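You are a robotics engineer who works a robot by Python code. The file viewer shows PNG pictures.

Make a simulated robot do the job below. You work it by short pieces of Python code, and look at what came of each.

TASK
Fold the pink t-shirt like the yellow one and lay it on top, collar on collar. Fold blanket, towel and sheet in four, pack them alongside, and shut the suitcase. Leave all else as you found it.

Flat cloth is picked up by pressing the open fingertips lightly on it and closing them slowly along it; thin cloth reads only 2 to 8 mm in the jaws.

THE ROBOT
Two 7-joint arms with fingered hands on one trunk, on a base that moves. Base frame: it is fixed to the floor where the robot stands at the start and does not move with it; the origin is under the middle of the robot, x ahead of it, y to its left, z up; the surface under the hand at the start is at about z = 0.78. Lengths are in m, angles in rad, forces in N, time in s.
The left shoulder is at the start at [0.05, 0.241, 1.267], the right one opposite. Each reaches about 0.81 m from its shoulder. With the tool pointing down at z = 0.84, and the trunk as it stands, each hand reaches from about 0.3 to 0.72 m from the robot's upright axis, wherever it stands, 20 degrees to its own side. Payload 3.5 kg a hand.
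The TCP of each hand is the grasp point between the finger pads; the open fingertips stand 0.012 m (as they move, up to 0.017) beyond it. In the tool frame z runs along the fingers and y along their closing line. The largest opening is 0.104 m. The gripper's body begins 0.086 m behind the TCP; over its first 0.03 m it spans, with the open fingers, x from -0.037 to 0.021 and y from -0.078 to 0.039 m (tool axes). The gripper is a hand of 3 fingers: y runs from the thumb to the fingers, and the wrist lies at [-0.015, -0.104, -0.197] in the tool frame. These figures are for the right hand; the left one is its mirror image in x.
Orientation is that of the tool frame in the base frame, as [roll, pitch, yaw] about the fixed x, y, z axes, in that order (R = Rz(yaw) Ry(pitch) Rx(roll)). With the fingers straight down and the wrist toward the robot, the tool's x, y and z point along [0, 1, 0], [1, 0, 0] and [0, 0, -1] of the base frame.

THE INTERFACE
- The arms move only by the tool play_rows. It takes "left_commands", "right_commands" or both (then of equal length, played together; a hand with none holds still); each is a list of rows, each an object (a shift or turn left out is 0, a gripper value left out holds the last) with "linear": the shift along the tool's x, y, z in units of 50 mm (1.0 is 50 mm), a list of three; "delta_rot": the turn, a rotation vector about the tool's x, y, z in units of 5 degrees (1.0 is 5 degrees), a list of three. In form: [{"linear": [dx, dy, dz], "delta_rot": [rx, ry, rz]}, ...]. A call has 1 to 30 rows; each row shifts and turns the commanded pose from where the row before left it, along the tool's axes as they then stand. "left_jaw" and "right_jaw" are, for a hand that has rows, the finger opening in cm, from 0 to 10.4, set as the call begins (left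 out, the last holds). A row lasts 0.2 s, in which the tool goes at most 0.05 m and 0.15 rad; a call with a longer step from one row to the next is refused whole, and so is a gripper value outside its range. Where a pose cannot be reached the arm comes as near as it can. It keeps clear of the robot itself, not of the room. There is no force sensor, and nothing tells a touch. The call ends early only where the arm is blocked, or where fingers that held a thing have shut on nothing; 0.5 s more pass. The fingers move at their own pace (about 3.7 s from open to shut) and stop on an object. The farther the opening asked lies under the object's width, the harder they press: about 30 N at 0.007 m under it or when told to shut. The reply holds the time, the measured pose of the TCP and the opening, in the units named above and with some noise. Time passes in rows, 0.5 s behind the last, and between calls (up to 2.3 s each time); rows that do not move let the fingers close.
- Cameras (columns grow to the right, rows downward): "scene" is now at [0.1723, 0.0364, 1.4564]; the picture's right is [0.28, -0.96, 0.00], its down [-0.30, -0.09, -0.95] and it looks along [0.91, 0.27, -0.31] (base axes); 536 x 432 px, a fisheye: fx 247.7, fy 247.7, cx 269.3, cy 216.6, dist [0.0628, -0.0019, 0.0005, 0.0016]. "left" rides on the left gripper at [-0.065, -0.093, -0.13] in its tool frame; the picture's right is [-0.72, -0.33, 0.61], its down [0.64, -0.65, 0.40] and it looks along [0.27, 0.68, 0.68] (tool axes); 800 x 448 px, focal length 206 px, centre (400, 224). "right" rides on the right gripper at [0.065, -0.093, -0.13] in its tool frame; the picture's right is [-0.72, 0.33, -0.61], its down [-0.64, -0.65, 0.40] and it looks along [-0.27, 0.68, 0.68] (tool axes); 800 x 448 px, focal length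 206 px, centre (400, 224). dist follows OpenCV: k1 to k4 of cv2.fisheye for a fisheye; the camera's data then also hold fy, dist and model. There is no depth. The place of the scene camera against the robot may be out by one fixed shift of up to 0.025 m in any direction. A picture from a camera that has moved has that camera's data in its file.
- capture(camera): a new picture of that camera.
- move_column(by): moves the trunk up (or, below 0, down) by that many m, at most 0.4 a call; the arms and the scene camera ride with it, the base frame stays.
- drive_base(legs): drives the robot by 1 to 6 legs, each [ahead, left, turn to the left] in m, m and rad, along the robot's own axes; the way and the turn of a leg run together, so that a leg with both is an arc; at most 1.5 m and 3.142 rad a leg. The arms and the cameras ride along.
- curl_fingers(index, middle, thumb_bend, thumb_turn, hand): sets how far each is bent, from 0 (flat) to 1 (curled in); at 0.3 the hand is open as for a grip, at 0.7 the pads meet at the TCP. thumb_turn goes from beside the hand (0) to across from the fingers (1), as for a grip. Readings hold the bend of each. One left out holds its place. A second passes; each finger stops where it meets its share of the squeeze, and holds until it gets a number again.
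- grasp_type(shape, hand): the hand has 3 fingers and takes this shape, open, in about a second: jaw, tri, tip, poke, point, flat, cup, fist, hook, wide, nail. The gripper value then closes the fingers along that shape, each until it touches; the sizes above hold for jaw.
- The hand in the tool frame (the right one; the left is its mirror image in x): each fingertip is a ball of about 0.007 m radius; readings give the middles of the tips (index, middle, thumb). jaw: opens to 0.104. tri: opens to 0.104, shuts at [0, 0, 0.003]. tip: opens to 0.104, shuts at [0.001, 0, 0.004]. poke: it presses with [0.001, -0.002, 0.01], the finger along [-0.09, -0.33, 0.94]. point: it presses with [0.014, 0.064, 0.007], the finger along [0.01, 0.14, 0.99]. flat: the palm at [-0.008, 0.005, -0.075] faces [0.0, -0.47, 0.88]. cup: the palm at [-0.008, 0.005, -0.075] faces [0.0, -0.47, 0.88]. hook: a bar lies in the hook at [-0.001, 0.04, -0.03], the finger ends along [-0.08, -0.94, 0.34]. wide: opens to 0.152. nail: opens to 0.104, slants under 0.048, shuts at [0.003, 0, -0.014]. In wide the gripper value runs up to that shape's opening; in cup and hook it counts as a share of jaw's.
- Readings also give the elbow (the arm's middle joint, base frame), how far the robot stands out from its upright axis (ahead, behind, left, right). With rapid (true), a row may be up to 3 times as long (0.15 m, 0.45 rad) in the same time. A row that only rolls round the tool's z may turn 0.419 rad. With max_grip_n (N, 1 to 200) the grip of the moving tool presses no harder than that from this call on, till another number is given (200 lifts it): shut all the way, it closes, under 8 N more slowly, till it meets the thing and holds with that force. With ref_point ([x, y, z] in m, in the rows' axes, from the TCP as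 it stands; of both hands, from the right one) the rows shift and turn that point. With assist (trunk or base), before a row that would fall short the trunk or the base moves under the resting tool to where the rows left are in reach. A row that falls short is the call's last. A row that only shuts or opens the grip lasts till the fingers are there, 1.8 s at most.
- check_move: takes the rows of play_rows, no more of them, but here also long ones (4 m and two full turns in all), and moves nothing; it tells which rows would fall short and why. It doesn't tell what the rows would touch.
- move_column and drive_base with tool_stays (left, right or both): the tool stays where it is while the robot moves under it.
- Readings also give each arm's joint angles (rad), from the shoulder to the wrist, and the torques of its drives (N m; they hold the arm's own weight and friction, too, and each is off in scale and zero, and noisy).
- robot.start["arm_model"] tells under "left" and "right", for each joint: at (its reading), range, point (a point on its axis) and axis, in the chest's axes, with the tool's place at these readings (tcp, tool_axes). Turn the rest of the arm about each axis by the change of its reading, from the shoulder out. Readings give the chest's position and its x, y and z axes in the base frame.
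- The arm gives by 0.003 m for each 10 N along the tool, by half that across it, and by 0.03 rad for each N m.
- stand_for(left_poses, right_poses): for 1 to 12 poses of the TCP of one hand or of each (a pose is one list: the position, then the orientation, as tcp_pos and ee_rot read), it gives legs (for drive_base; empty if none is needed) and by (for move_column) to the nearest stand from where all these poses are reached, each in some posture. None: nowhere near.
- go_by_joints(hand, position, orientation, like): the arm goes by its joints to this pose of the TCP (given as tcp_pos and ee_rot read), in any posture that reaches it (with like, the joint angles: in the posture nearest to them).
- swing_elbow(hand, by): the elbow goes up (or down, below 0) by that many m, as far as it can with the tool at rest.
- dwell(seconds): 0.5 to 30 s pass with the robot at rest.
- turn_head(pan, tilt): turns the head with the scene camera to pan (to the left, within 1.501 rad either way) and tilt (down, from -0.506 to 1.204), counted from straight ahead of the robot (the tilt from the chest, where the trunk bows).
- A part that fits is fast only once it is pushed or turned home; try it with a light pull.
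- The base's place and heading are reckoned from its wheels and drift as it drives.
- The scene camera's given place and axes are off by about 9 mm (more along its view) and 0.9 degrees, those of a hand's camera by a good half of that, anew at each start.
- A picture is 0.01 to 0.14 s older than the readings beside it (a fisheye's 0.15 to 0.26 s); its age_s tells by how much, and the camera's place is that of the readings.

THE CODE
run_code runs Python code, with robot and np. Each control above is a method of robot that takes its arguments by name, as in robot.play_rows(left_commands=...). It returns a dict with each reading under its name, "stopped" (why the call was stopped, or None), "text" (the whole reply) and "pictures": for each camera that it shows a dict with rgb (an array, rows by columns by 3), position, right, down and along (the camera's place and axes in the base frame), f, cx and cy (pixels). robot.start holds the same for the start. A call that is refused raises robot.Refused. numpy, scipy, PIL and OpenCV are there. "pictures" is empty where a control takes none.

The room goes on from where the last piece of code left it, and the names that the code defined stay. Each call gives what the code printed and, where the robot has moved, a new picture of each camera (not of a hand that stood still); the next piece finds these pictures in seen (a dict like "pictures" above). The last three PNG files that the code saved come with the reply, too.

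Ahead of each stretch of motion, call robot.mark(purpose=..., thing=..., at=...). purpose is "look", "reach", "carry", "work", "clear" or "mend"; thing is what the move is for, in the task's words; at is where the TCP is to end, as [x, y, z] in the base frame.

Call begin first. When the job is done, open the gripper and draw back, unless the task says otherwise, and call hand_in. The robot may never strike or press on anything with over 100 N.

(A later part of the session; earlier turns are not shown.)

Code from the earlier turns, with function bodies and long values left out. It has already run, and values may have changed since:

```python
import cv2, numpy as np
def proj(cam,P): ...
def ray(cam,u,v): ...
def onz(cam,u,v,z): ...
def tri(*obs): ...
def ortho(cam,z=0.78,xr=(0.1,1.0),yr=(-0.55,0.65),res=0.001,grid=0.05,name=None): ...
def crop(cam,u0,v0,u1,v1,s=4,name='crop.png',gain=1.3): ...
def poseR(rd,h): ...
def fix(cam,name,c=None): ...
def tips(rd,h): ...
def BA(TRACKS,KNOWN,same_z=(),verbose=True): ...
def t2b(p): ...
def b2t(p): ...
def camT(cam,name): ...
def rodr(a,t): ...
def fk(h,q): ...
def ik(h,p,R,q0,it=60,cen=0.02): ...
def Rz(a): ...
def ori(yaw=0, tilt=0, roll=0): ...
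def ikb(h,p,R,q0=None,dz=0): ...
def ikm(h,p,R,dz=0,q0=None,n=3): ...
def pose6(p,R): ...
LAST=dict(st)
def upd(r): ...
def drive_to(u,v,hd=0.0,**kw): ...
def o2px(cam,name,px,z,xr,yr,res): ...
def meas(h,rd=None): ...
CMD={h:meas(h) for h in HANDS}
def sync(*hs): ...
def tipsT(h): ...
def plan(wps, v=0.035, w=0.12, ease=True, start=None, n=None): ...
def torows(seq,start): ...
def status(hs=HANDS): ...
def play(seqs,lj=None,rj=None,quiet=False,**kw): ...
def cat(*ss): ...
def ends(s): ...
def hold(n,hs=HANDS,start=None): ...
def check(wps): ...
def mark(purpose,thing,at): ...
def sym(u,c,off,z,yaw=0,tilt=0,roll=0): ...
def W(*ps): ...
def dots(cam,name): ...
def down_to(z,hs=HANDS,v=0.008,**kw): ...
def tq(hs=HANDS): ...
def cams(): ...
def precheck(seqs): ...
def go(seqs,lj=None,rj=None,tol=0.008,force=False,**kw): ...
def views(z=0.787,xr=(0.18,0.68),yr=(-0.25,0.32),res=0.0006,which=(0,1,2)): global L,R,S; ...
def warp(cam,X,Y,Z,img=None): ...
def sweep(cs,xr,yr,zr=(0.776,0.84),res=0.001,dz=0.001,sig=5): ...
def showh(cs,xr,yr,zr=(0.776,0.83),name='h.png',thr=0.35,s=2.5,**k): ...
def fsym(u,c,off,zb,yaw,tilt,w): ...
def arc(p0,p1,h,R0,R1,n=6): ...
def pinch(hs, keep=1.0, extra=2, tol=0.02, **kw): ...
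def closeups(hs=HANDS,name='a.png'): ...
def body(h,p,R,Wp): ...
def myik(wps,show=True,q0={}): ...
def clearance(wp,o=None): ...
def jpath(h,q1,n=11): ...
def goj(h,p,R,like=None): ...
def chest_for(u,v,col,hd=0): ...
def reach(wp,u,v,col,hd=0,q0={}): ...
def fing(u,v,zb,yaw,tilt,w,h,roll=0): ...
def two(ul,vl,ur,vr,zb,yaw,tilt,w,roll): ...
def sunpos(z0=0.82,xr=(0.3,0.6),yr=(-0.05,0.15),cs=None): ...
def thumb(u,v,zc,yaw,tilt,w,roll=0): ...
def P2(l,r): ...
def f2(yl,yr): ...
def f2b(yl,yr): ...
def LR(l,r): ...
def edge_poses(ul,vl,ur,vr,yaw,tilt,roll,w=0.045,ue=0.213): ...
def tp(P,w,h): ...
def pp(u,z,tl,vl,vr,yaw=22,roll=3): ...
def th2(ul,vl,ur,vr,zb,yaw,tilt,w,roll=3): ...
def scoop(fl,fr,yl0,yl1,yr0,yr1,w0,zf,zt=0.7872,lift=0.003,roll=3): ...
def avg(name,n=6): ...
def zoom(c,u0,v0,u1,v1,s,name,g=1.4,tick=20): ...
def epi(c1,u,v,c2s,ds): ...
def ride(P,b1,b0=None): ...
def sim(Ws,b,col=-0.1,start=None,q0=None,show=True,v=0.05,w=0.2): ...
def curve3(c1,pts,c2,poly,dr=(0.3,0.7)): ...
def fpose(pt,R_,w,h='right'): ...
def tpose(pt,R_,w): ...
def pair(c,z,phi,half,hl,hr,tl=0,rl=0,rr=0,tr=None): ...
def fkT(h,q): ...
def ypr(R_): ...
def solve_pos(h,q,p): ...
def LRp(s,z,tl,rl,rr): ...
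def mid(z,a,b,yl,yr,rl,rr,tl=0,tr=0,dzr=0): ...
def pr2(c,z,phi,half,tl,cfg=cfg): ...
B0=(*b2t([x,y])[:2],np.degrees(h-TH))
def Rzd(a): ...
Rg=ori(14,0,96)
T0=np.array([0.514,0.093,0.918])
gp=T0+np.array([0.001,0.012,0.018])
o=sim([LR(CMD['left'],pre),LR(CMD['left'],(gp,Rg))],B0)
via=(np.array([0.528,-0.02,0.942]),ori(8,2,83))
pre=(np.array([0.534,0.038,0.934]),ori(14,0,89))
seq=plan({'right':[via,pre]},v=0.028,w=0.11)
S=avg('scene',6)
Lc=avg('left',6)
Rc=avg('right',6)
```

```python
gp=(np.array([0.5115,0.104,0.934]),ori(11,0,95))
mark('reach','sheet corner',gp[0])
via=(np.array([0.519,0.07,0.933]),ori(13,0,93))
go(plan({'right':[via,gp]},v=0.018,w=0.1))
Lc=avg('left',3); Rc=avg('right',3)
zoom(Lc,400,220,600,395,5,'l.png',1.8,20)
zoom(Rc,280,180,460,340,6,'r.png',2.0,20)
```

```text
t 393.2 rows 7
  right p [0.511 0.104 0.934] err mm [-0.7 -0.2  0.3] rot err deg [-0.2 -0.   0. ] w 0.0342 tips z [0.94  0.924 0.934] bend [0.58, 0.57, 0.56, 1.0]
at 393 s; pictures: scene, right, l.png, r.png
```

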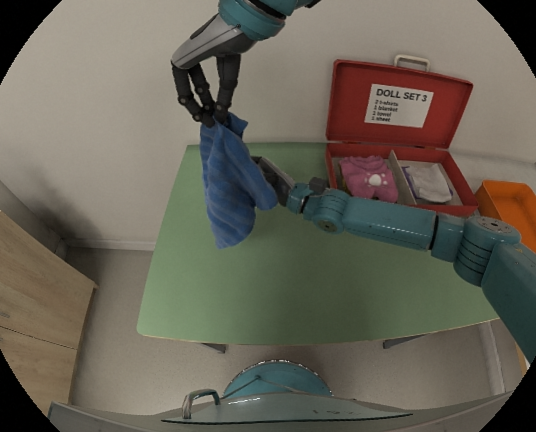

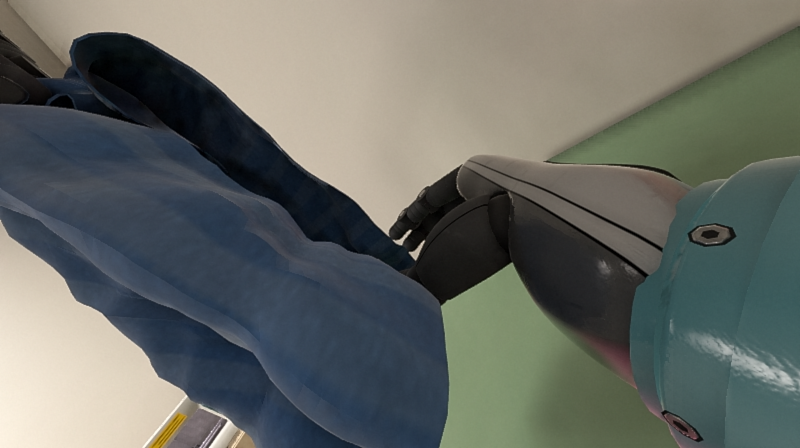

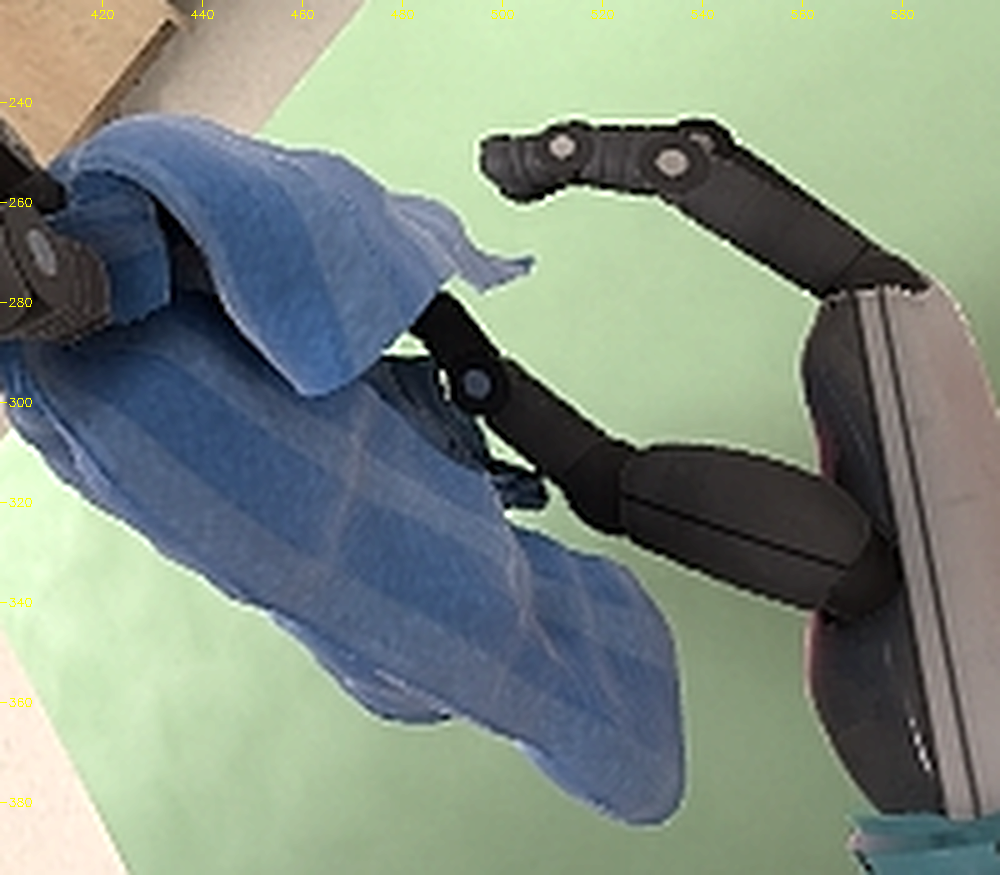

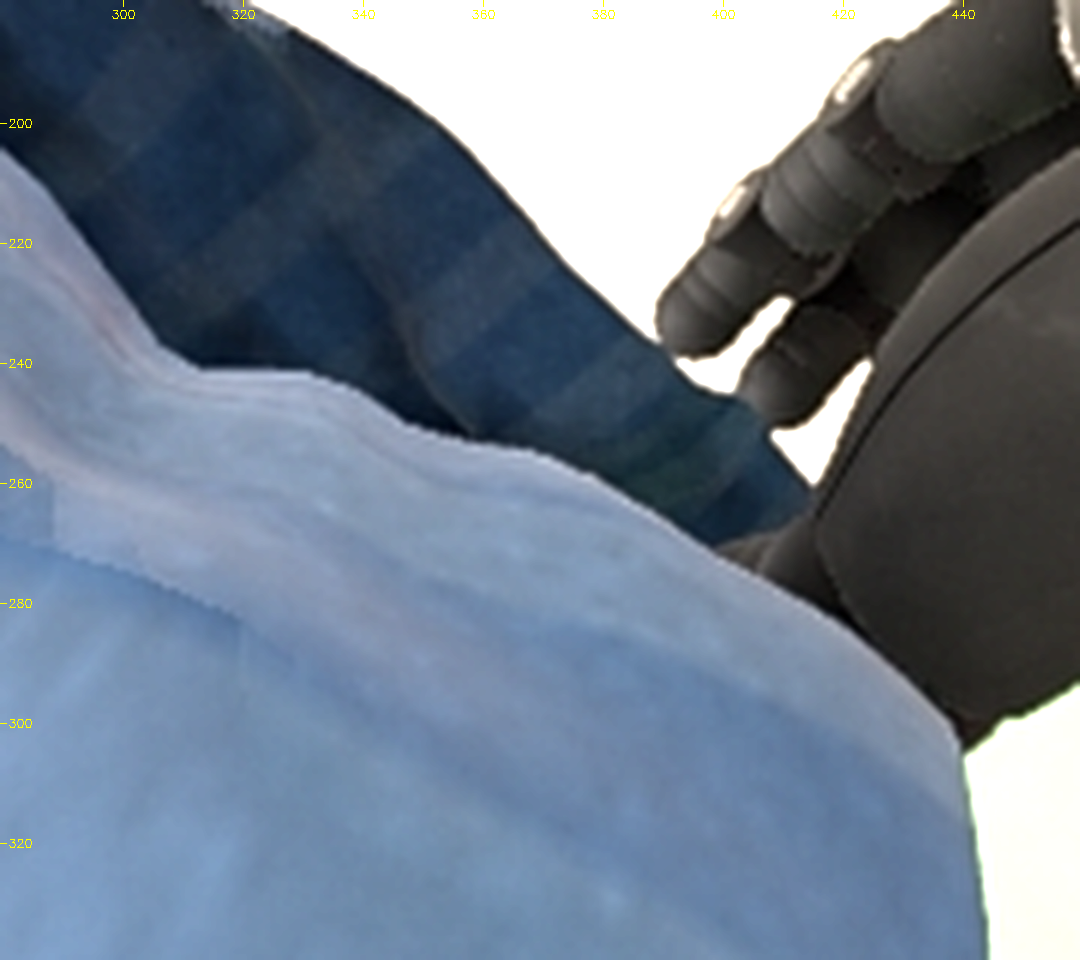

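```python
print(tri((Lc,506,272.5),(Rc,416,263)))
P=CMD['right']; P2=(P[0]+0.004*P[1][:,2]+np.array([0.001,0,0]),P[1])
seq=cat(plan({'right':[P2]},n=2),hold(7,hs=('right',),start={'right':P2}))
go(seq,rj=0.0,max_grip_n=15)
status(); print(LAST['right_fingertips'])
Lc=avg('left',3); Rc=avg('right',3)
zoom(Lc,400,220,600,395,5,'l.png',1.8,20)
zoom(Rc,280,180,460,340,6,'r.png',2.0,20)
```

```text
(array([0.514, 0.098, 0.918]), [0.0008, 0.0008])
t 395.5 rows 9
  right p [0.511 0.107 0.934] err mm [-0.7 -0.5  0.2] rot err deg [-0.2 -0.1  0.1] w 0.0 tips z [0.939 0.924 0.933] bend [0.7, 0.72, 0.7, 1.0]
  left p [0.46  0.085 1.111] err mm [0.4 0.4 0.5] rot err deg [-0.1 -0.1 -0.1] w 0.0 tips z [1.107 1.106 1.105] bend [0.67, 0.71, 0.7, 1.0]
  right p [0.511 0.107 0.934] err mm [-0.7 -0.5  0.2] rot err deg [-0.2 -0.1  0.1] w 0.0 tips z [0.939 0.924 0.933] bend [0.7, 0.72, 0.7, 1.0]
[[0.0038, 0.0024, 0.0037], [-0.0108, -0.0016, 0.0038], [-0.0016, -0.0087, 0.0045]]
at 396 s; pictures: scene, right, l.png, r.png
```

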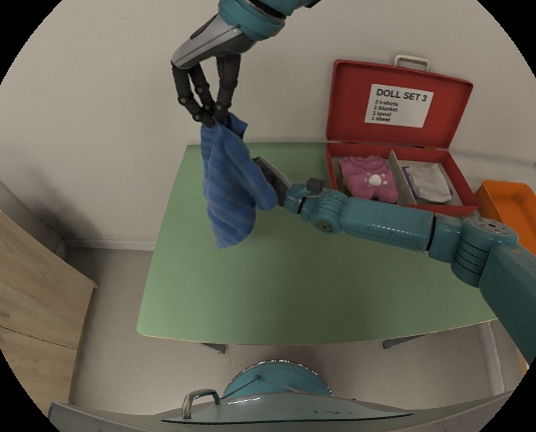

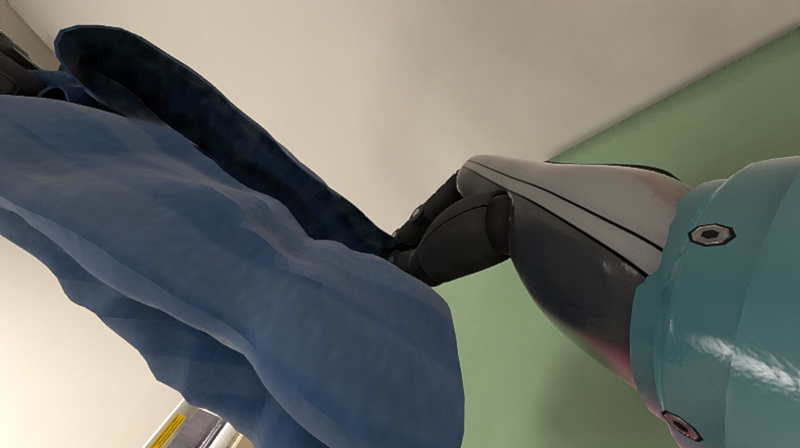

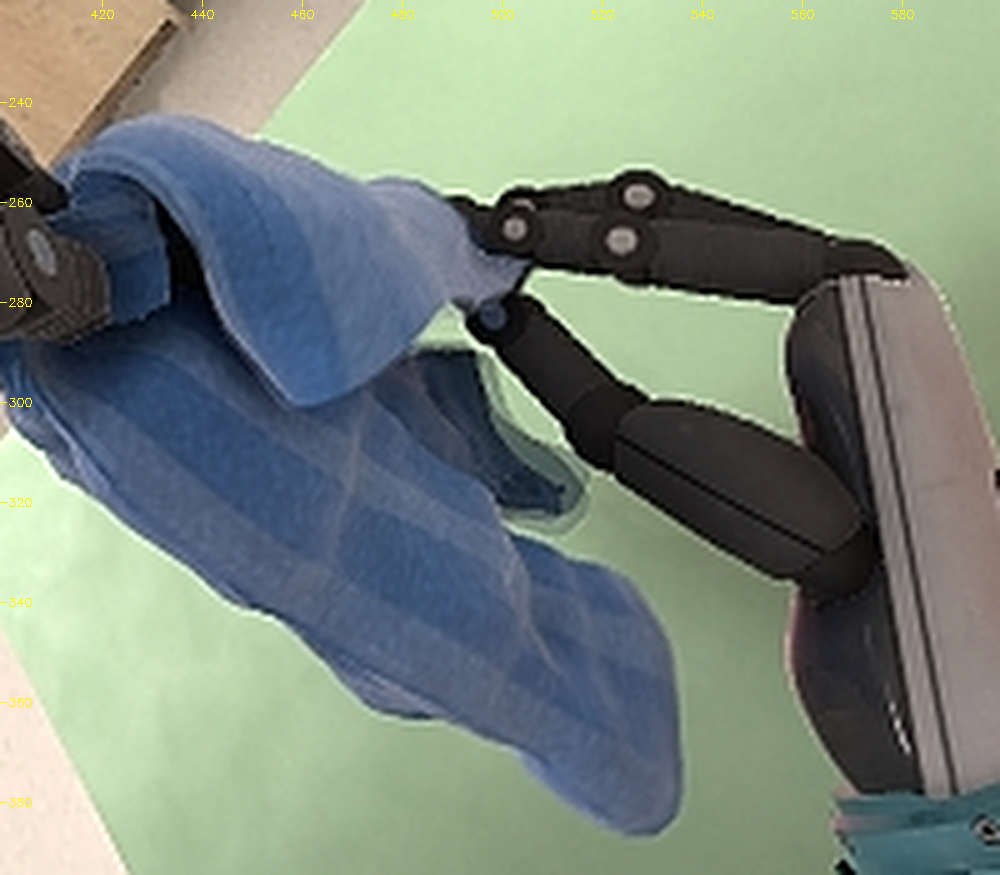

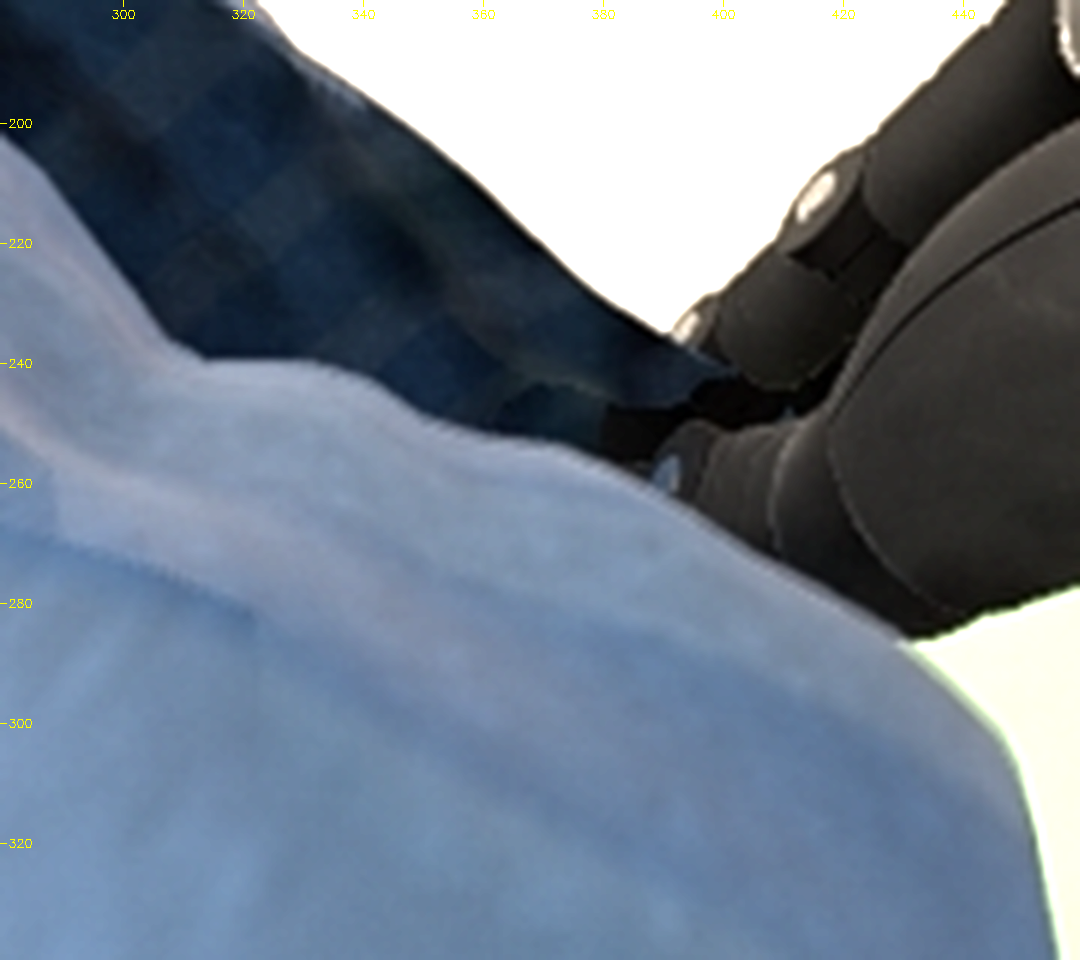

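```python
a=np.array
W1=LR((a([0.462,0.10,1.11]),ori(50,3,-8)),(a([0.505,0.03,0.955]),ori(3,3,82)))
W2=LR((a([0.465,0.125,1.105]),ori(20,3,-25)),(a([0.485,-0.025,1.015]),ori(-3,4,65)))
W3=LR((a([0.47,0.14,1.085]),ori(-5,3,-50)),(a([0.475,-0.038,1.095]),ori(3,3,35)))
o=sim([W1,W2,W3],B0)
for h in('left','right'):
    for x in o[0][h]: print(h,x[0])
seq=plan(W(W1,W2,W3),v=0.028,w=0.11)
print([round(float(np.linalg.norm(l[0]-r[0])),3) for l,r in zip(seq['left'],seq['right'])])
```

```text
l 34 35 34 34 27 21 21 26 34
   r 89 81 67 53 41 33 30 31 37
   c 14 14 14 14 14 14 13 13 13
left [ 2.574  0.091 -2.103  1.686  1.906 -1.663  2.409]
left [ 2.612  0.191 -2.092  1.848  1.786 -1.547  2.363]
left [ 2.623  0.327 -2.075  2.003  1.643 -1.44   2.323]
left [ 2.623  0.489 -2.078  2.139  1.493 -1.316  2.269]
left [ 2.611  0.657 -2.098  2.242  1.346 -1.176  2.18 ]
left [ 2.579  0.831 -2.122  2.296  1.235 -1.011  2.053]
left [ 2.522  0.995 -2.145  2.294  1.207 -0.803  1.889]
left [ 2.457  1.113 -2.183  2.247  1.292 -0.565  1.645]
left [ 2.377  1.173 -2.219  2.158  1.662 -0.341  1.156]
right [ 1.05   0.491 -1.41   1.535  0.944  0.195  1.587]
right [ 0.906  0.574 -1.178  1.7    0.951 -0.026  1.423]
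right [ 0.765  0.596 -0.945  1.842  0.869 -0.263  1.376]
right [ 0.714  0.627 -0.818  1.979  0.77  -0.464  1.434]
right [ 0.723  0.657 -0.75   2.101  0.7   -0.651  1.504]
right [ 0.81   0.676 -0.739  2.183  0.696 -0.846  1.541]
right [ 0.986  0.682 -0.771  2.209  0.794 -1.055  1.513]
right [ 1.171  0.652 -0.804  2.195  0.898 -1.258  1.476]
right [ 1.355  0.59  -0.84   2.141  0.994 -1.446  1.43 ]
[0.183, 0.18, 0.177, 0.176, 0.175, 0.175, 0.175, 0.176, 0.176, 0.176, 0.177, 0.176, 0.175, 0.174, 0.174, 0.175, 0.176, 0.178, 0.178]
at 396 s; pictures: none, as the robot has not moved
```

```python
mark('work','sheet',W3['right'][0])
go(cat(seq,hold(2,start=ends(seq))))
print(LAST['right_joint angles'],LAST['left_joint angles'],LAST['right_fingertips'],LAST['left_elbow'])
S=avg('scene',6); Lc=avg('left',4); Rc=avg('right',4)
zoom(S,160,80,340,260,5.5,'s.png',1.7,10)
```

```text
t 400.6 rows 21
  left p [0.47  0.14  1.085] err mm [ 0.5  0.3 -0.3] rot err deg [ 0.1 -0.1 -0.1] w 0.0 tips z [1.089 1.073 1.083] bend [0.68, 0.72, 0.7, 1.0]
  right p [ 0.475 -0.038  1.096] err mm [-0.1 -0.4  0.7] rot err deg [-0.1 -0.2  0.2] w 0.0 tips z [1.095 1.086 1.091] bend [0.7, 0.72, 0.7, 1.0]
[1.384, 0.618, -0.881, 2.138, 1.009, -1.405, 1.442] [2.159, 1.213, -1.967, 2.15, 1.606, -0.429, 1.164] [[0.0048, 0.0006, 0.0043], [-0.0107, -0.0022, 0.0045], [-0.0016, -0.0087, 0.0045]] [-0.04, 0.54, 1.2109]
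at 401 s; pictures: scene, right, left, s.png
```

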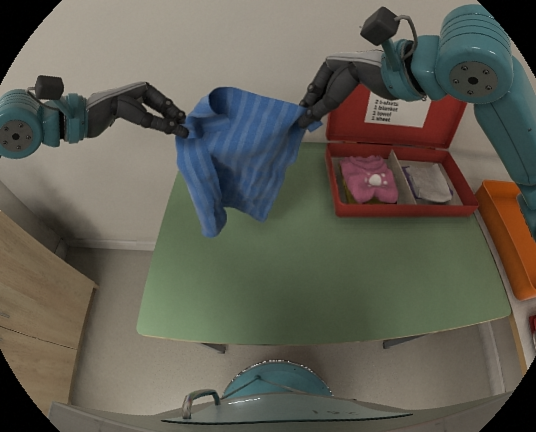

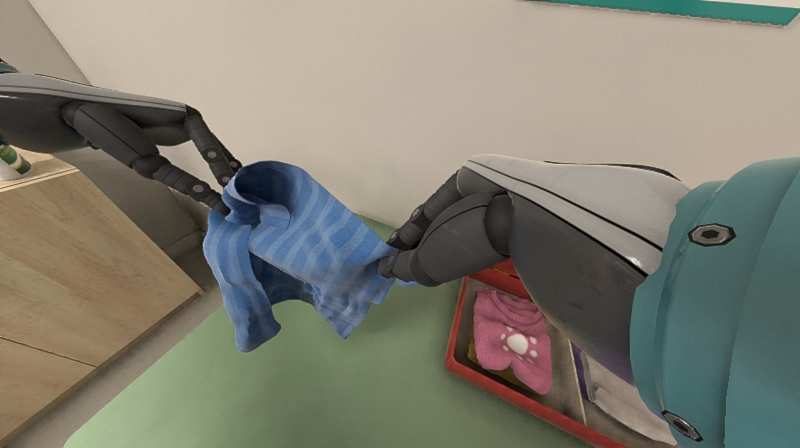

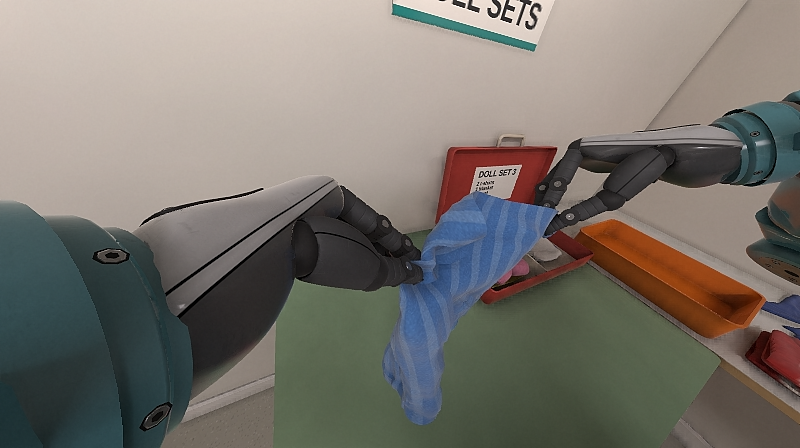

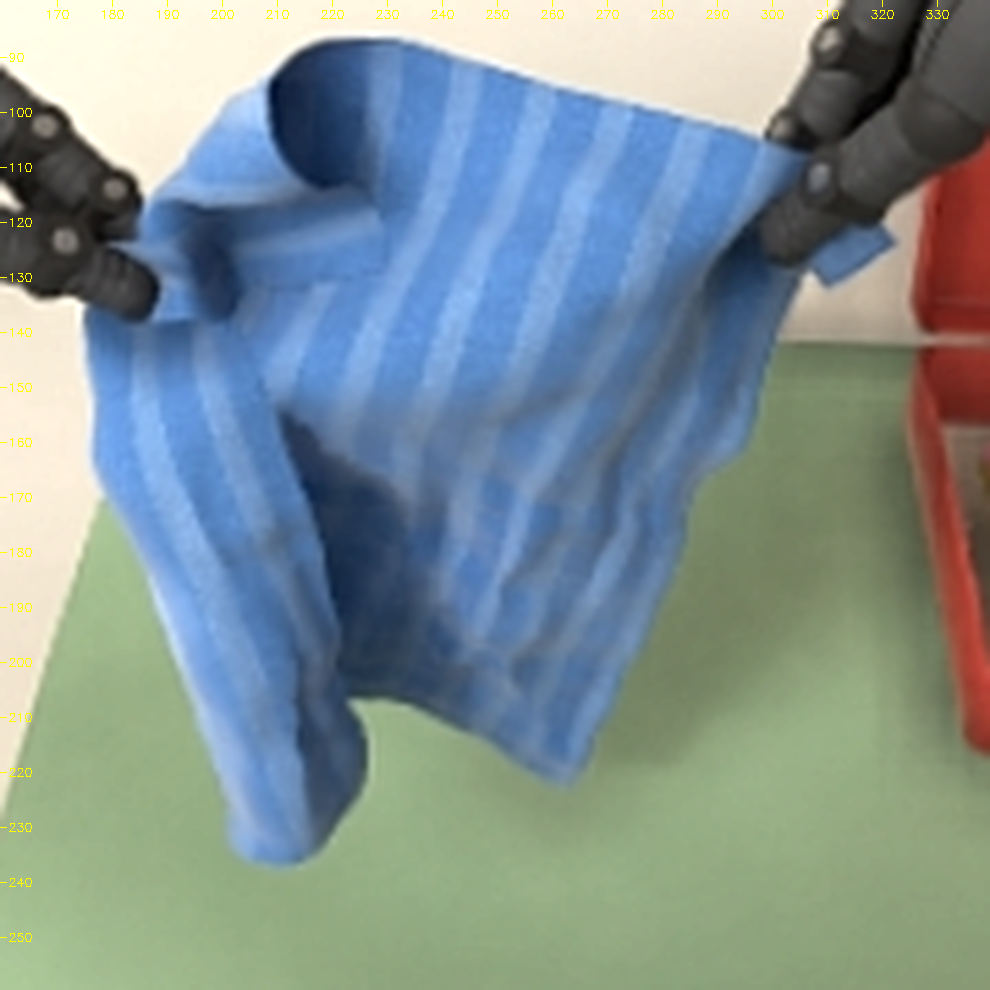

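```python
zoom(Rc,190,150,430,360,4.5,'r.png',1.5,20)
zoom(Lc,370,180,580,435,4,'l.png',1.5,20)
print('Q',tri((S,262,222),(Rc,345,340)))
print('Mlobe',tri((S,210,237),(Rc,245,352),(Lc,422,425)))
print('N',tri((S,229,129),(Rc,290,222)))
```

```text
Q (array([0.475, 0.031, 0.821]), [0.0028, 0.0028])
Mlobe (array([0.391, 0.125, 0.894]), [0.0033, 0.0029, 0.0022])
N (array([0.477, 0.074, 1.075]), [0.0037, 0.0037])
at 401 s; pictures: r.png, l.png
```

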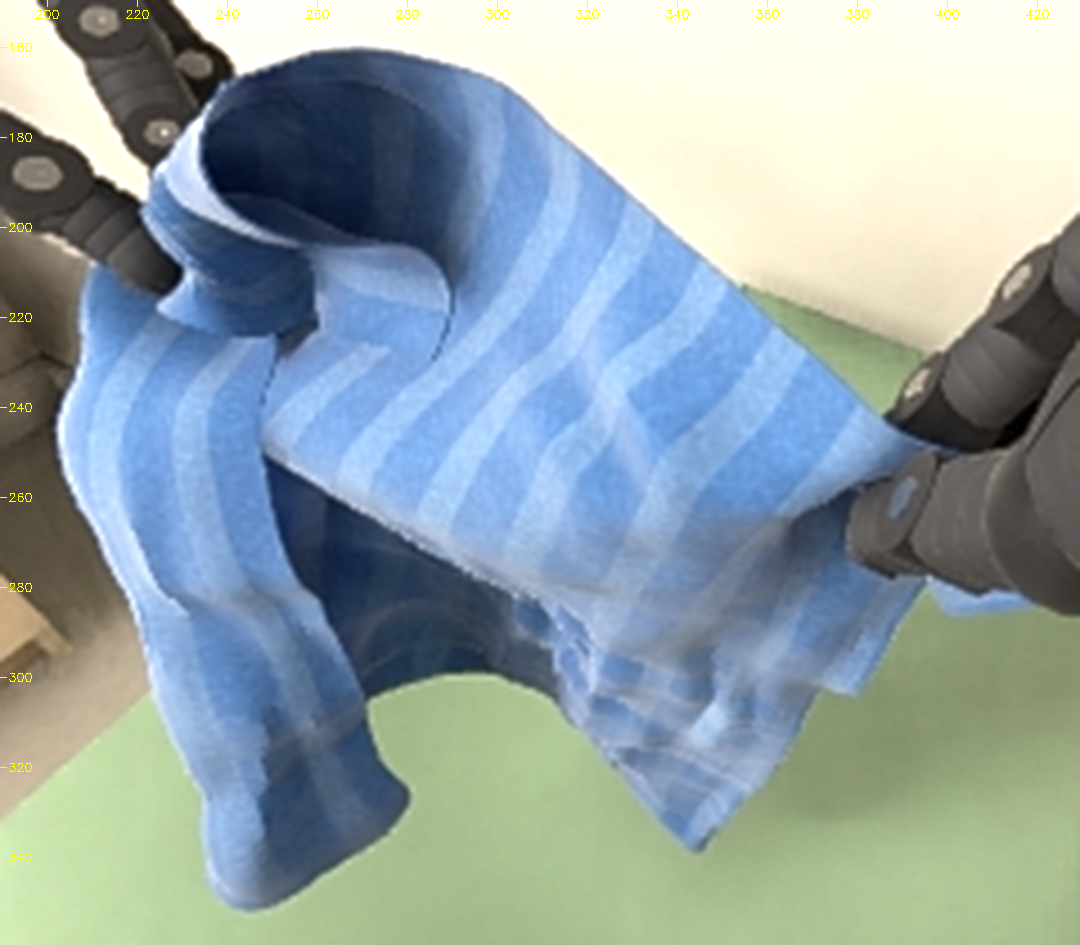

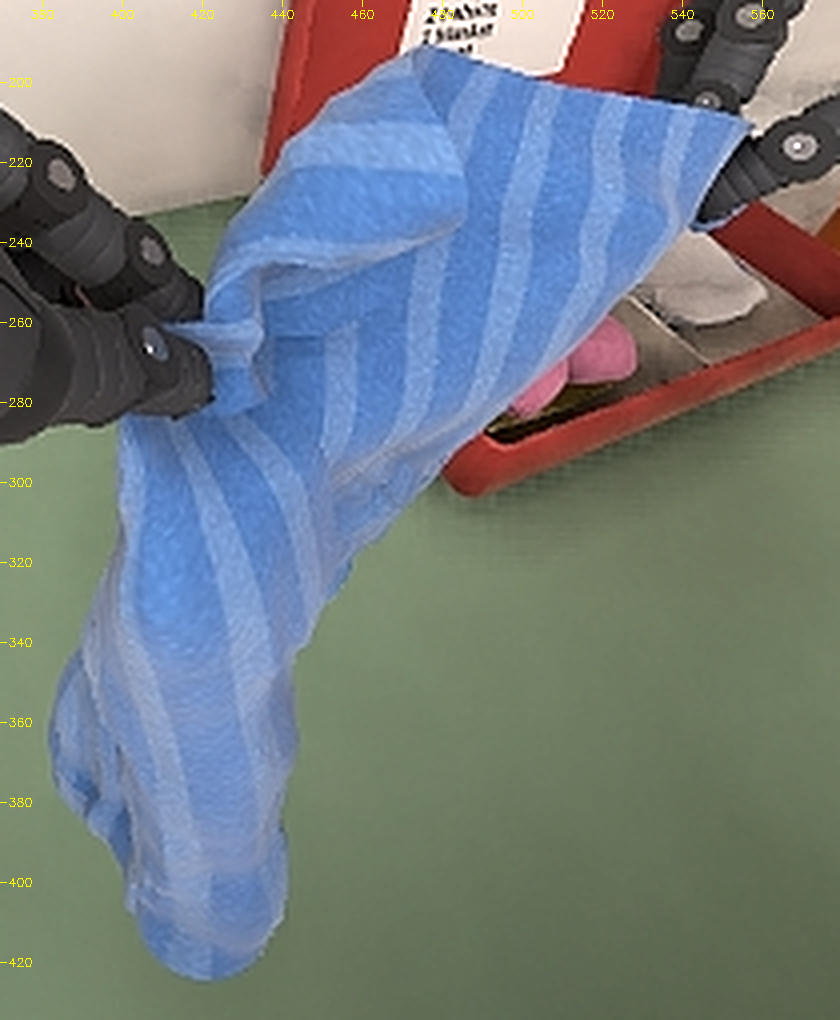

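```python
W1=LR((a([0.47,0.145,1.07]),ori(-5,3,-52)),(a([0.477,-0.025,1.125]),ori(3,3,36)))
W2=LR((a([0.465,0.205,1.02]),ori(-5,3,-58)),(a([0.48,0.0,1.165]),ori(3,3,36)))
o=sim([W1,W2],B0)
print(o[0]['left'][-1][0],o[0]['right'][-1][0])
seq=plan(W(W1,W2),v=0.02,w=0.11)
mark('mend','sheet corner',W2['left'][0])
go(cat(hold(1),seq,hold(3,start=ends(seq))),lj=3.6)
print(LAST['right_joint angles'],LAST['left_joint angles'],LAST['right_fingertips'],LAST['left_elbow'])
```

```text
l 36 39 47
   r 42 48 48
   c 13 16 20
[ 1.785  1.404 -1.836  2.04   2.335 -0.331  0.235] [ 1.579  0.445 -0.866  1.988  1.078 -1.517  1.487]
t 404.4 rows 12
  left p [0.465 0.205 1.02 ] err mm [0.1 0.2 0.2] rot err deg [-0.  -0.2  0.2] w 0.036 tips z [1.025 1.01  1.017] bend [0.56, 0.56, 0.57, 1.0]
  right p [ 0.48  -0.     1.165] err mm [-0.2 -0.1  0.5] rot err deg [-0.3 -0.2  0.2] w 0.0 tips z [1.165 1.155 1.16 ] bend [0.7, 0.72, 0.7, 1.0]
[1.573, 0.443, -0.862, 1.986, 1.072, -1.52, 1.477] [1.728, 1.401, -1.78, 2.035, 2.32, -0.33, 0.243] [[0.0048, 0.0006, 0.0043], [-0.0107, -0.0022, 0.0045], [-0.0016, -0.0087, 0.0045]] [-0.089, 0.54, 1.161]
at 404 s; pictures: scene, right, left
```

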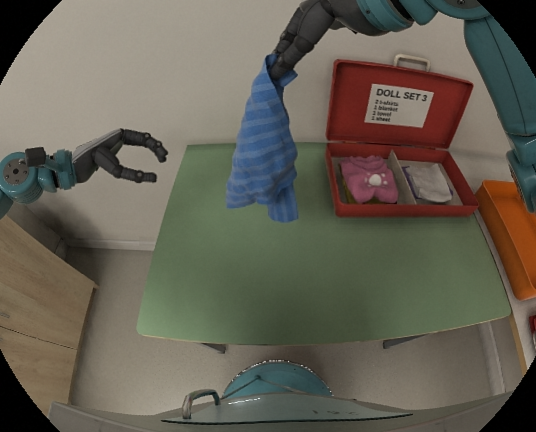

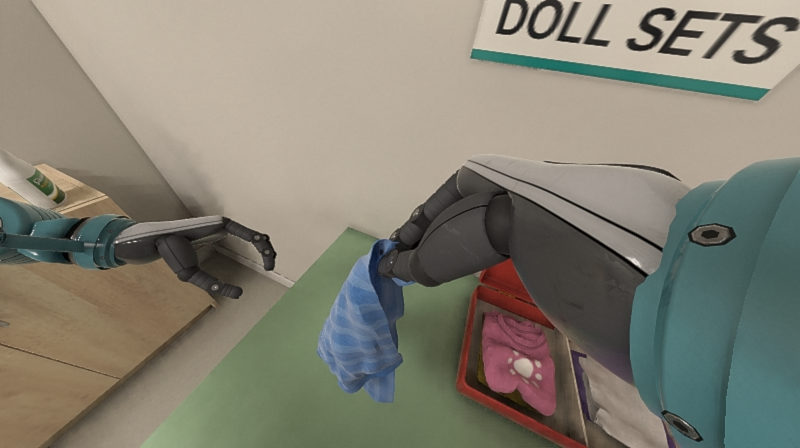

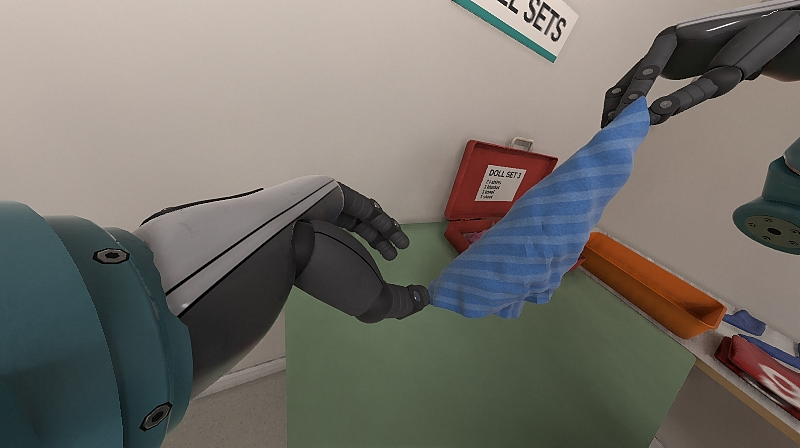

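```python
S=avg('scene',4); S=avg('scene',6); Lc=avg('left',5); Rc=avg('right',5)
zoom(S,205,45,320,230,6,'s.png',1.7,10)
zoom(Rc,300,225,430,415,6,'r.png',1.5,20)
zoom(Lc,405,85,665,335,4.2,'l.png',1.5,20)
```

```text
at 409 s; pictures: s.png, r.png, l.png
```

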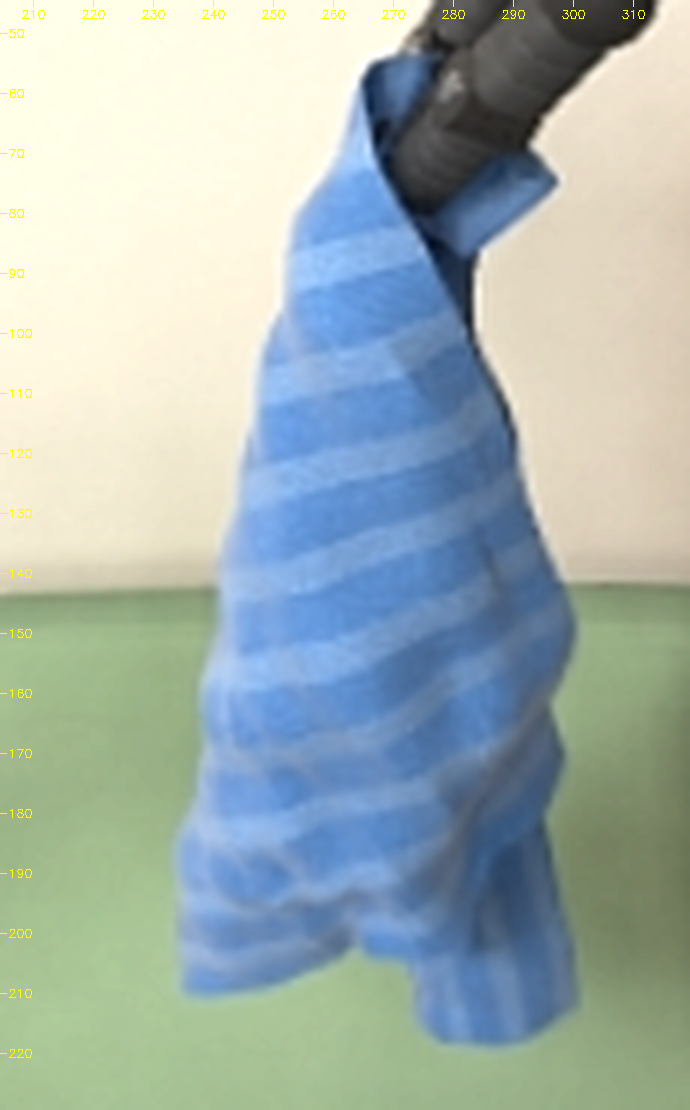

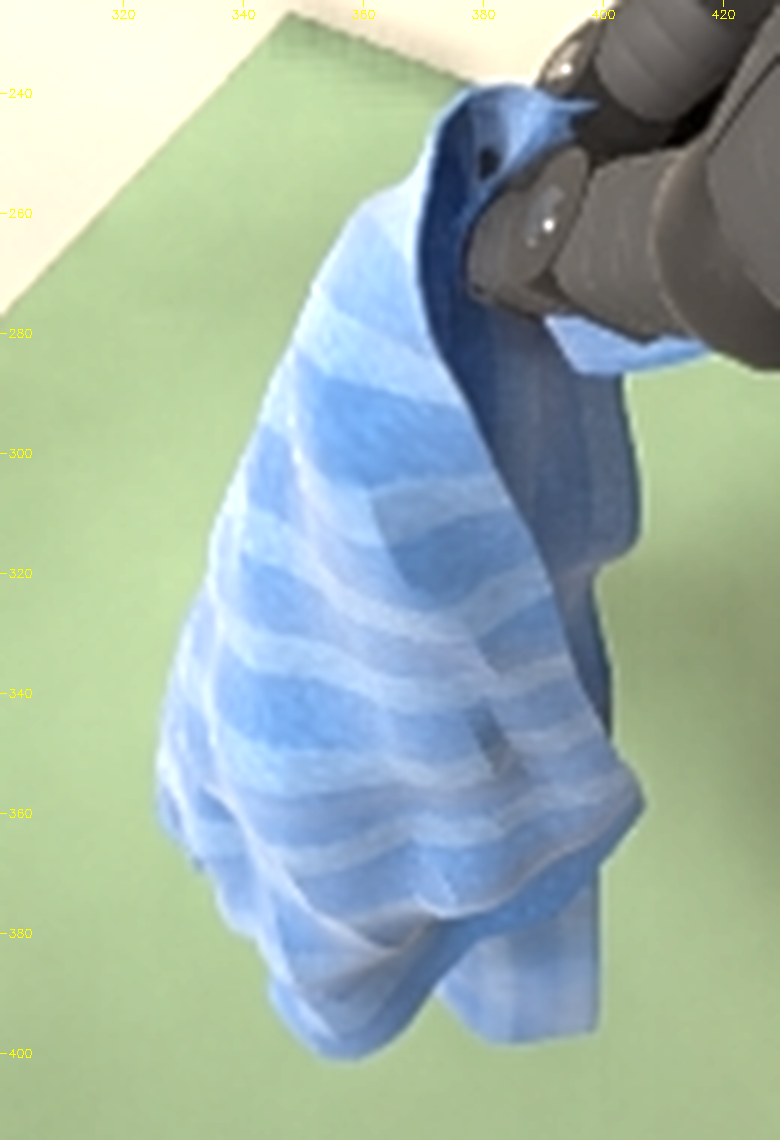

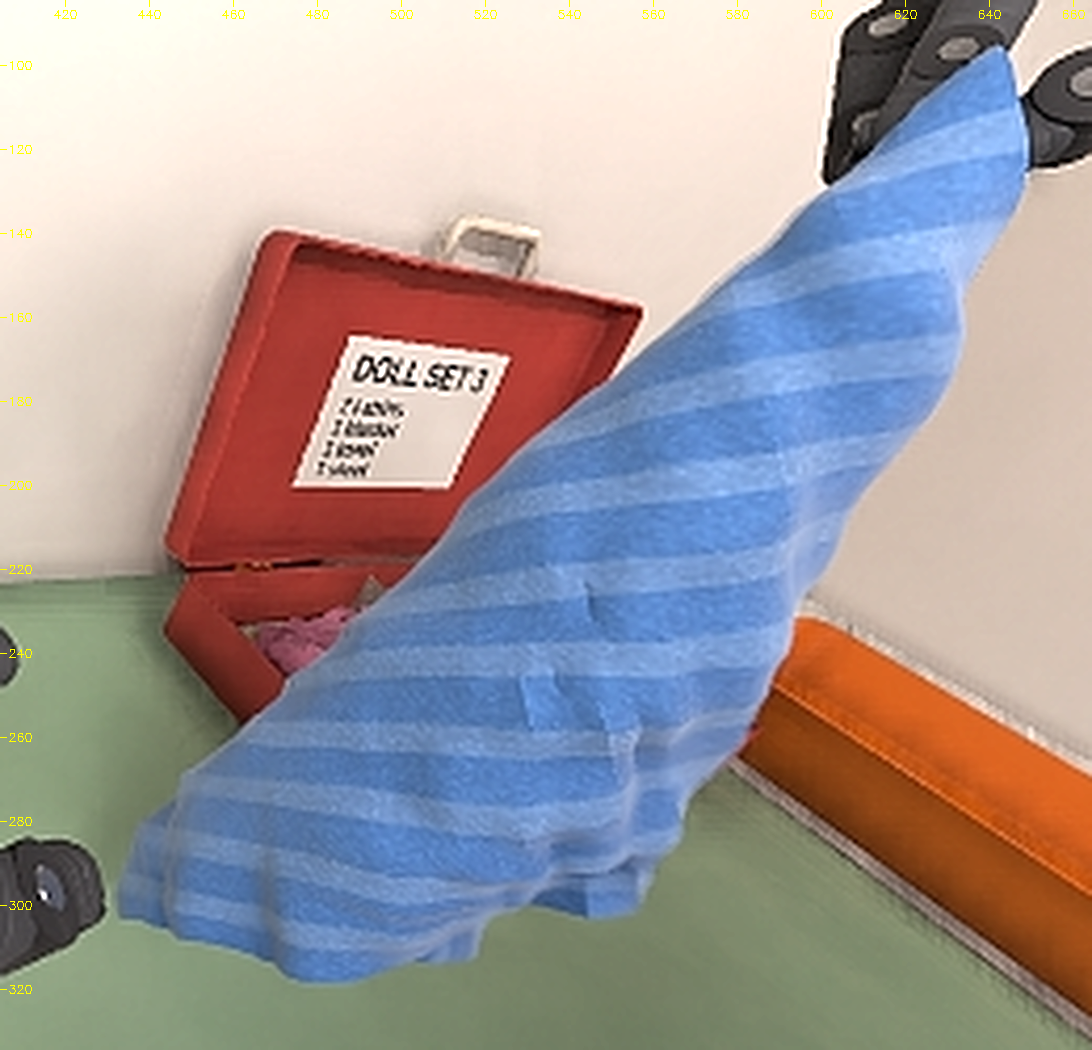

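```python
print('hem')
r=curve3(Rc,[(371,250),(369,270),(376,290),(384,308),(391,322),(396,338),(402,351),(407,358)],S,[(265,57),(266,66),(272,78),(281,98),(288,113),(292,127),(297,140),(300.5,149),(297,162)],dr=(0.14,0.45))
for o_ in [((Rc,407,358),(S,300.5,149)),((Rc,407,358),(S,298.5,171)),((Rc,357,401),(S,275,190)),((Lc,556,303),(S,295,183)),((Lc,556,303),(S,283,203)),((Lc,433,303),(S,235,210)),((Rc,399,396),(S,301,212)),((Lc,518,313),(S,301,212)),((Lc,518,313),(S,283,203))]:
    p=tri(*o_); print([x[1:] for x in o_],p,'S',proj(S,p[0]),'L',proj(Lc,p[0]),'R',proj(Rc,p[0]))
print(Lc['position'],Rc['position'],S['position'])
```

```text
hem
(371, 250) [0.465 0.014 1.18 ] 0.1 [265.  60.]
(369, 270) [0.456 0.011 1.169] 0.2 [268.  71.]
(376, 290) [0.453 0.003 1.152] 0.1 [275.  85.]
(384, 308) [ 0.452 -0.005  1.132] 0.1 [282. 100.]
(391, 322) [ 0.451 -0.013  1.113] 0.2 [288. 112.]
(396, 338) [ 0.45  -0.02   1.088] 0.1 [293. 129.]
(402, 351) [ 0.45  -0.029  1.063] 0.1 [298. 143.]
(407, 358) [ 0.45  -0.037  1.052] 2.0 [302. 149.]
[(407, 358), (300.5, 149)] (array([ 0.45 , -0.035,  1.052]), [0.0015, 0.0015]) S [301.497 149.123] L [580.467 228.066] R [405.776 357.104]
[(407, 358), (298.5, 171)] (array([ 0.469, -0.037,  0.988]), [0.0009, 0.0009]) S [299.007 171.067] L [537.053 253.655] R [406.426 357.575]
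[(357, 401), (275, 190)] (array([0.405, 0.001, 1.011]), [0.0038, 0.0038]) S [277.518 190.414] L [580.365 282.659] R [354.142 398.584]
[(556, 303), (295, 183)] (array([ 0.422, -0.021,  0.977]), [0.0223, 0.0223]) S [290.77  196.106] L [555.502 285.459] R [379.313 395.187]
[(556, 303), (283, 203)] (array([ 0.409, -0.007,  0.969]), [0.0041, 0.0041]) S [282.352 205.431] L [555.49  299.619] R [363.744 403.516]
[(433, 303), (235, 210)] (array([0.492, 0.089, 0.862]), [0.0093, 0.0093]) S [235.967 205.862] L [433.256 309.146] R [341.882 334.443]
[(399, 396), (301, 212)] (array([ 0.443, -0.046,  0.904]), [0.0004, 0.0004]) S [301.216 212.027] L [522.08  300.069] R [398.762 395.805]
[(518, 313), (301, 212)] (array([ 0.441, -0.043,  0.891]), [0.0104, 0.0104]) S [299.357 217.05 ] L [517.506 306.341] R [395.741 398.229]
[(518, 313), (283, 203)] (array([ 0.435, -0.006,  0.922]), [0.0131, 0.0131]) S [280.741 209.796] L [517.448 303.525] R [372.657 385.87 ]
[0.371 0.29  1.14 ] [ 0.378 -0.031  1.295] [0.165 0.006 1.286]
at 409 s; pictures: none, as the robot has not moved
```

```python
def last_q(o): return {h:np.round(o[0][h][-1][0],2) for h in o[0]}
for b in [(-0.018,0,0),(-0.12,0.10,0),(-0.12,0.20,0)]:
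  st=ride(CMD,b)
  for (yr,tr,rr) in [(-45,20,-15),(-30,25,-40),(-60,20,0),(-15,25,-55)]:
    pr=a([0.47 if b[0]<-0.1 else 0.54,0.05 if b[1]>0.05 else -0.05,1.13])
    Rp=(pr,ori(yr,tr,rr))
    Np=pr+a([-0.02,0.05,-0.21])
    Rl=ori(50,3,-75)
    pre=(Np-0.09*Rl[:,2],Rl)
    print(b,(yr,tr,rr))
    o=sim([LR(pre,Rp),LR((Np,Rl),Rp)],b,start=st); print('     ',last_q(o))
```

```text
(-0.018, 0, 0) (-45, 20, -15)
   l 33 21 12  7  7 12 22 34 34
   r 34 34 34 34 34 29 12 10 10
   c 21 21 21 21 20 21 21 20 18
      {'left': array([ 0.67,  0.31, -1.2 ,  1.92, -0.73, -1.32,  2.66]), 'right': array([ 2.41, -0.29, -2.22,  1.1 ,  1.68, -1.8 ,  1.77])}
(-0.018, 0, 0) (-30, 25, -40)
   l 36 26 17 10  6  5  8 14 24 34 34
   r 35 34 34 34 34 34 21  7 -- -- --
   c 21 21 21 20 18 17 17 16 16 16 15
      {'left': array([ 0.67,  0.31, -1.2 ,  1.92, -0.72, -1.32,  2.66]), 'right': array([ 2.26, -0.38, -2.25,  0.89,  1.44, -1.97,  1.36])}
(-0.018, 0, 0) (-60, 20, 0)
   l 33 21 12  7  6 11 22 34 34
   r 34 34 34 34 34 32 15 13 13
   c 21 21 21 21 21 20 21 20 18
      {'left': array([ 0.67,  0.31, -1.2 ,  1.92, -0.73, -1.32,  2.66]), 'right': array([ 2.44, -0.27, -2.22,  1.15,  1.73, -1.79,  2.09])}
(-0.018, 0, 0) (-15, 25, -55)
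   l 36 26 18 11  6  5  7 13 22 34 34
   r 35 34 34 34 34 34 20  7 -- -- --
   c 21 21 21 19 17 15 14 13 12 11 12
      {'left': array([ 0.67,  0.31, -1.2 ,  1.92, -0.73, -1.32,  2.66]), 'right': array([ 2.25, -0.38, -2.25,  1.02,  1.3 , -1.96,  1.21])}
(-0.12, 0.1, 0) (-45, 20, -15)
   l 34 24 16 12 13 19 30 34 34
   r 35 34 34 34 34 27  9  7  7
   c 21 21 21 21 21 21 20 19 18
      {'left': array([ 0.71,  0.28, -1.15,  1.82, -0.69, -1.24,  2.66]), 'right': array([ 2.3 , -0.32, -2.2 ,  0.88,  1.56, -1.81,  1.64])}
(-0.12, 0.1, 0) (-30, 25, -40)
   l 37 28 21 15 12 12 15 22 32 34 34
   r 36 34 34 34 34 34 19  4 -- -- --
   c 21 21 21 21 19 18 17 16 16 15 15
      {'left': array([ 0.71,  0.28, -1.15,  1.82, -0.69, -1.24,  2.66]), 'right': array([ 2.11, -0.38, -2.19,  0.62,  1.23, -1.95,  1.18])}
(-0.12, 0.1, 0) (-60, 20, 0)
   l 35 24 16 12 13 19 30 34 34
   r 36 34 34 34 34 30 12 10 10
   c 21 21 21 22 21 20 20 20 18
      {'left': array([ 0.71,  0.28, -1.15,  1.82, -0.69, -1.24,  2.66]), 'right': array([ 2.33, -0.3 , -2.21,  0.95,  1.63, -1.8 ,  1.97])}
(-0.12, 0.1, 0) (-15, 25, -55)
   l 38 29 21 15 12 11 14 21 30 34 34
   r 36 34 34 34 34 33 19  6 -- -- --
   c 21 21 22 19 17 16 15 13 12 11 12
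      {'left': array([ 0.71,  0.28, -1.15,  1.82, -0.69, -1.24,  2.66]), 'right': array([ 2.12, -0.38, -2.2 ,  0.8 ,  1.11, -1.94,  1.06])}
(-0.12, 0.2, 0) (-45, 20, -15)
   l 10 12  8  3  7 27 41 41 38
   r 36 34 34 34 34 34 31 29 29
   c 21 21 22 21 21 21 21 19 18
      {'left': array([ 0.87,  0.  , -1.34,  1.53,  2.47,  1.37, -0.36]), 'right': array([ 2.42, -0.02, -2.25,  1.31,  1.54, -1.71,  1.75])}
(-0.12, 0.2, 0) (-30, 25, -40)
   l 34 24 17 13 14 18 27 40 35 34 34
   r 37 34 34 34 34 34 34 28 16 16 16
   c 21 21 22 21 19 18 17 16 16 15 15
      {'left': array([ 0.73, -0.04, -1.18,  1.53, -0.8 , -1.26,  2.66]), 'right': array([ 2.32, -0.16, -2.3 ,  1.19,  1.39, -1.84,  1.43])}
(-0.12, 0.2, 0) (-60, 20, 0)
   l 10 12  8  3  7 26 40 41 38
   r 36 34 34 34 34 34 31 30 30
   c 21 21 22 22 22 20 21 19 18
      {'left': array([ 0.88,  0.  , -1.35,  1.53,  2.47,  1.37, -0.35]), 'right': array([ 2.44,  0.01, -2.25,  1.35,  1.57, -1.71,  2.07])}
(-0.12, 0.2, 0) (-15, 25, -55)
   l 34 24 17 13 13 17 26 38 36 34 34
   r 37 34 34 34 34 34 34 28 16 15 15
   c 21 22 22 20 17 16 15 13 12 11 12
      {'left': array([ 0.73, -0.04, -1.18,  1.53, -0.8 , -1.26,  2.66]), 'right': array([ 2.31, -0.16, -2.31,  1.3 ,  1.24, -1.85,  1.29])}
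at 409 s; pictures: none, as the robot has not moved
```

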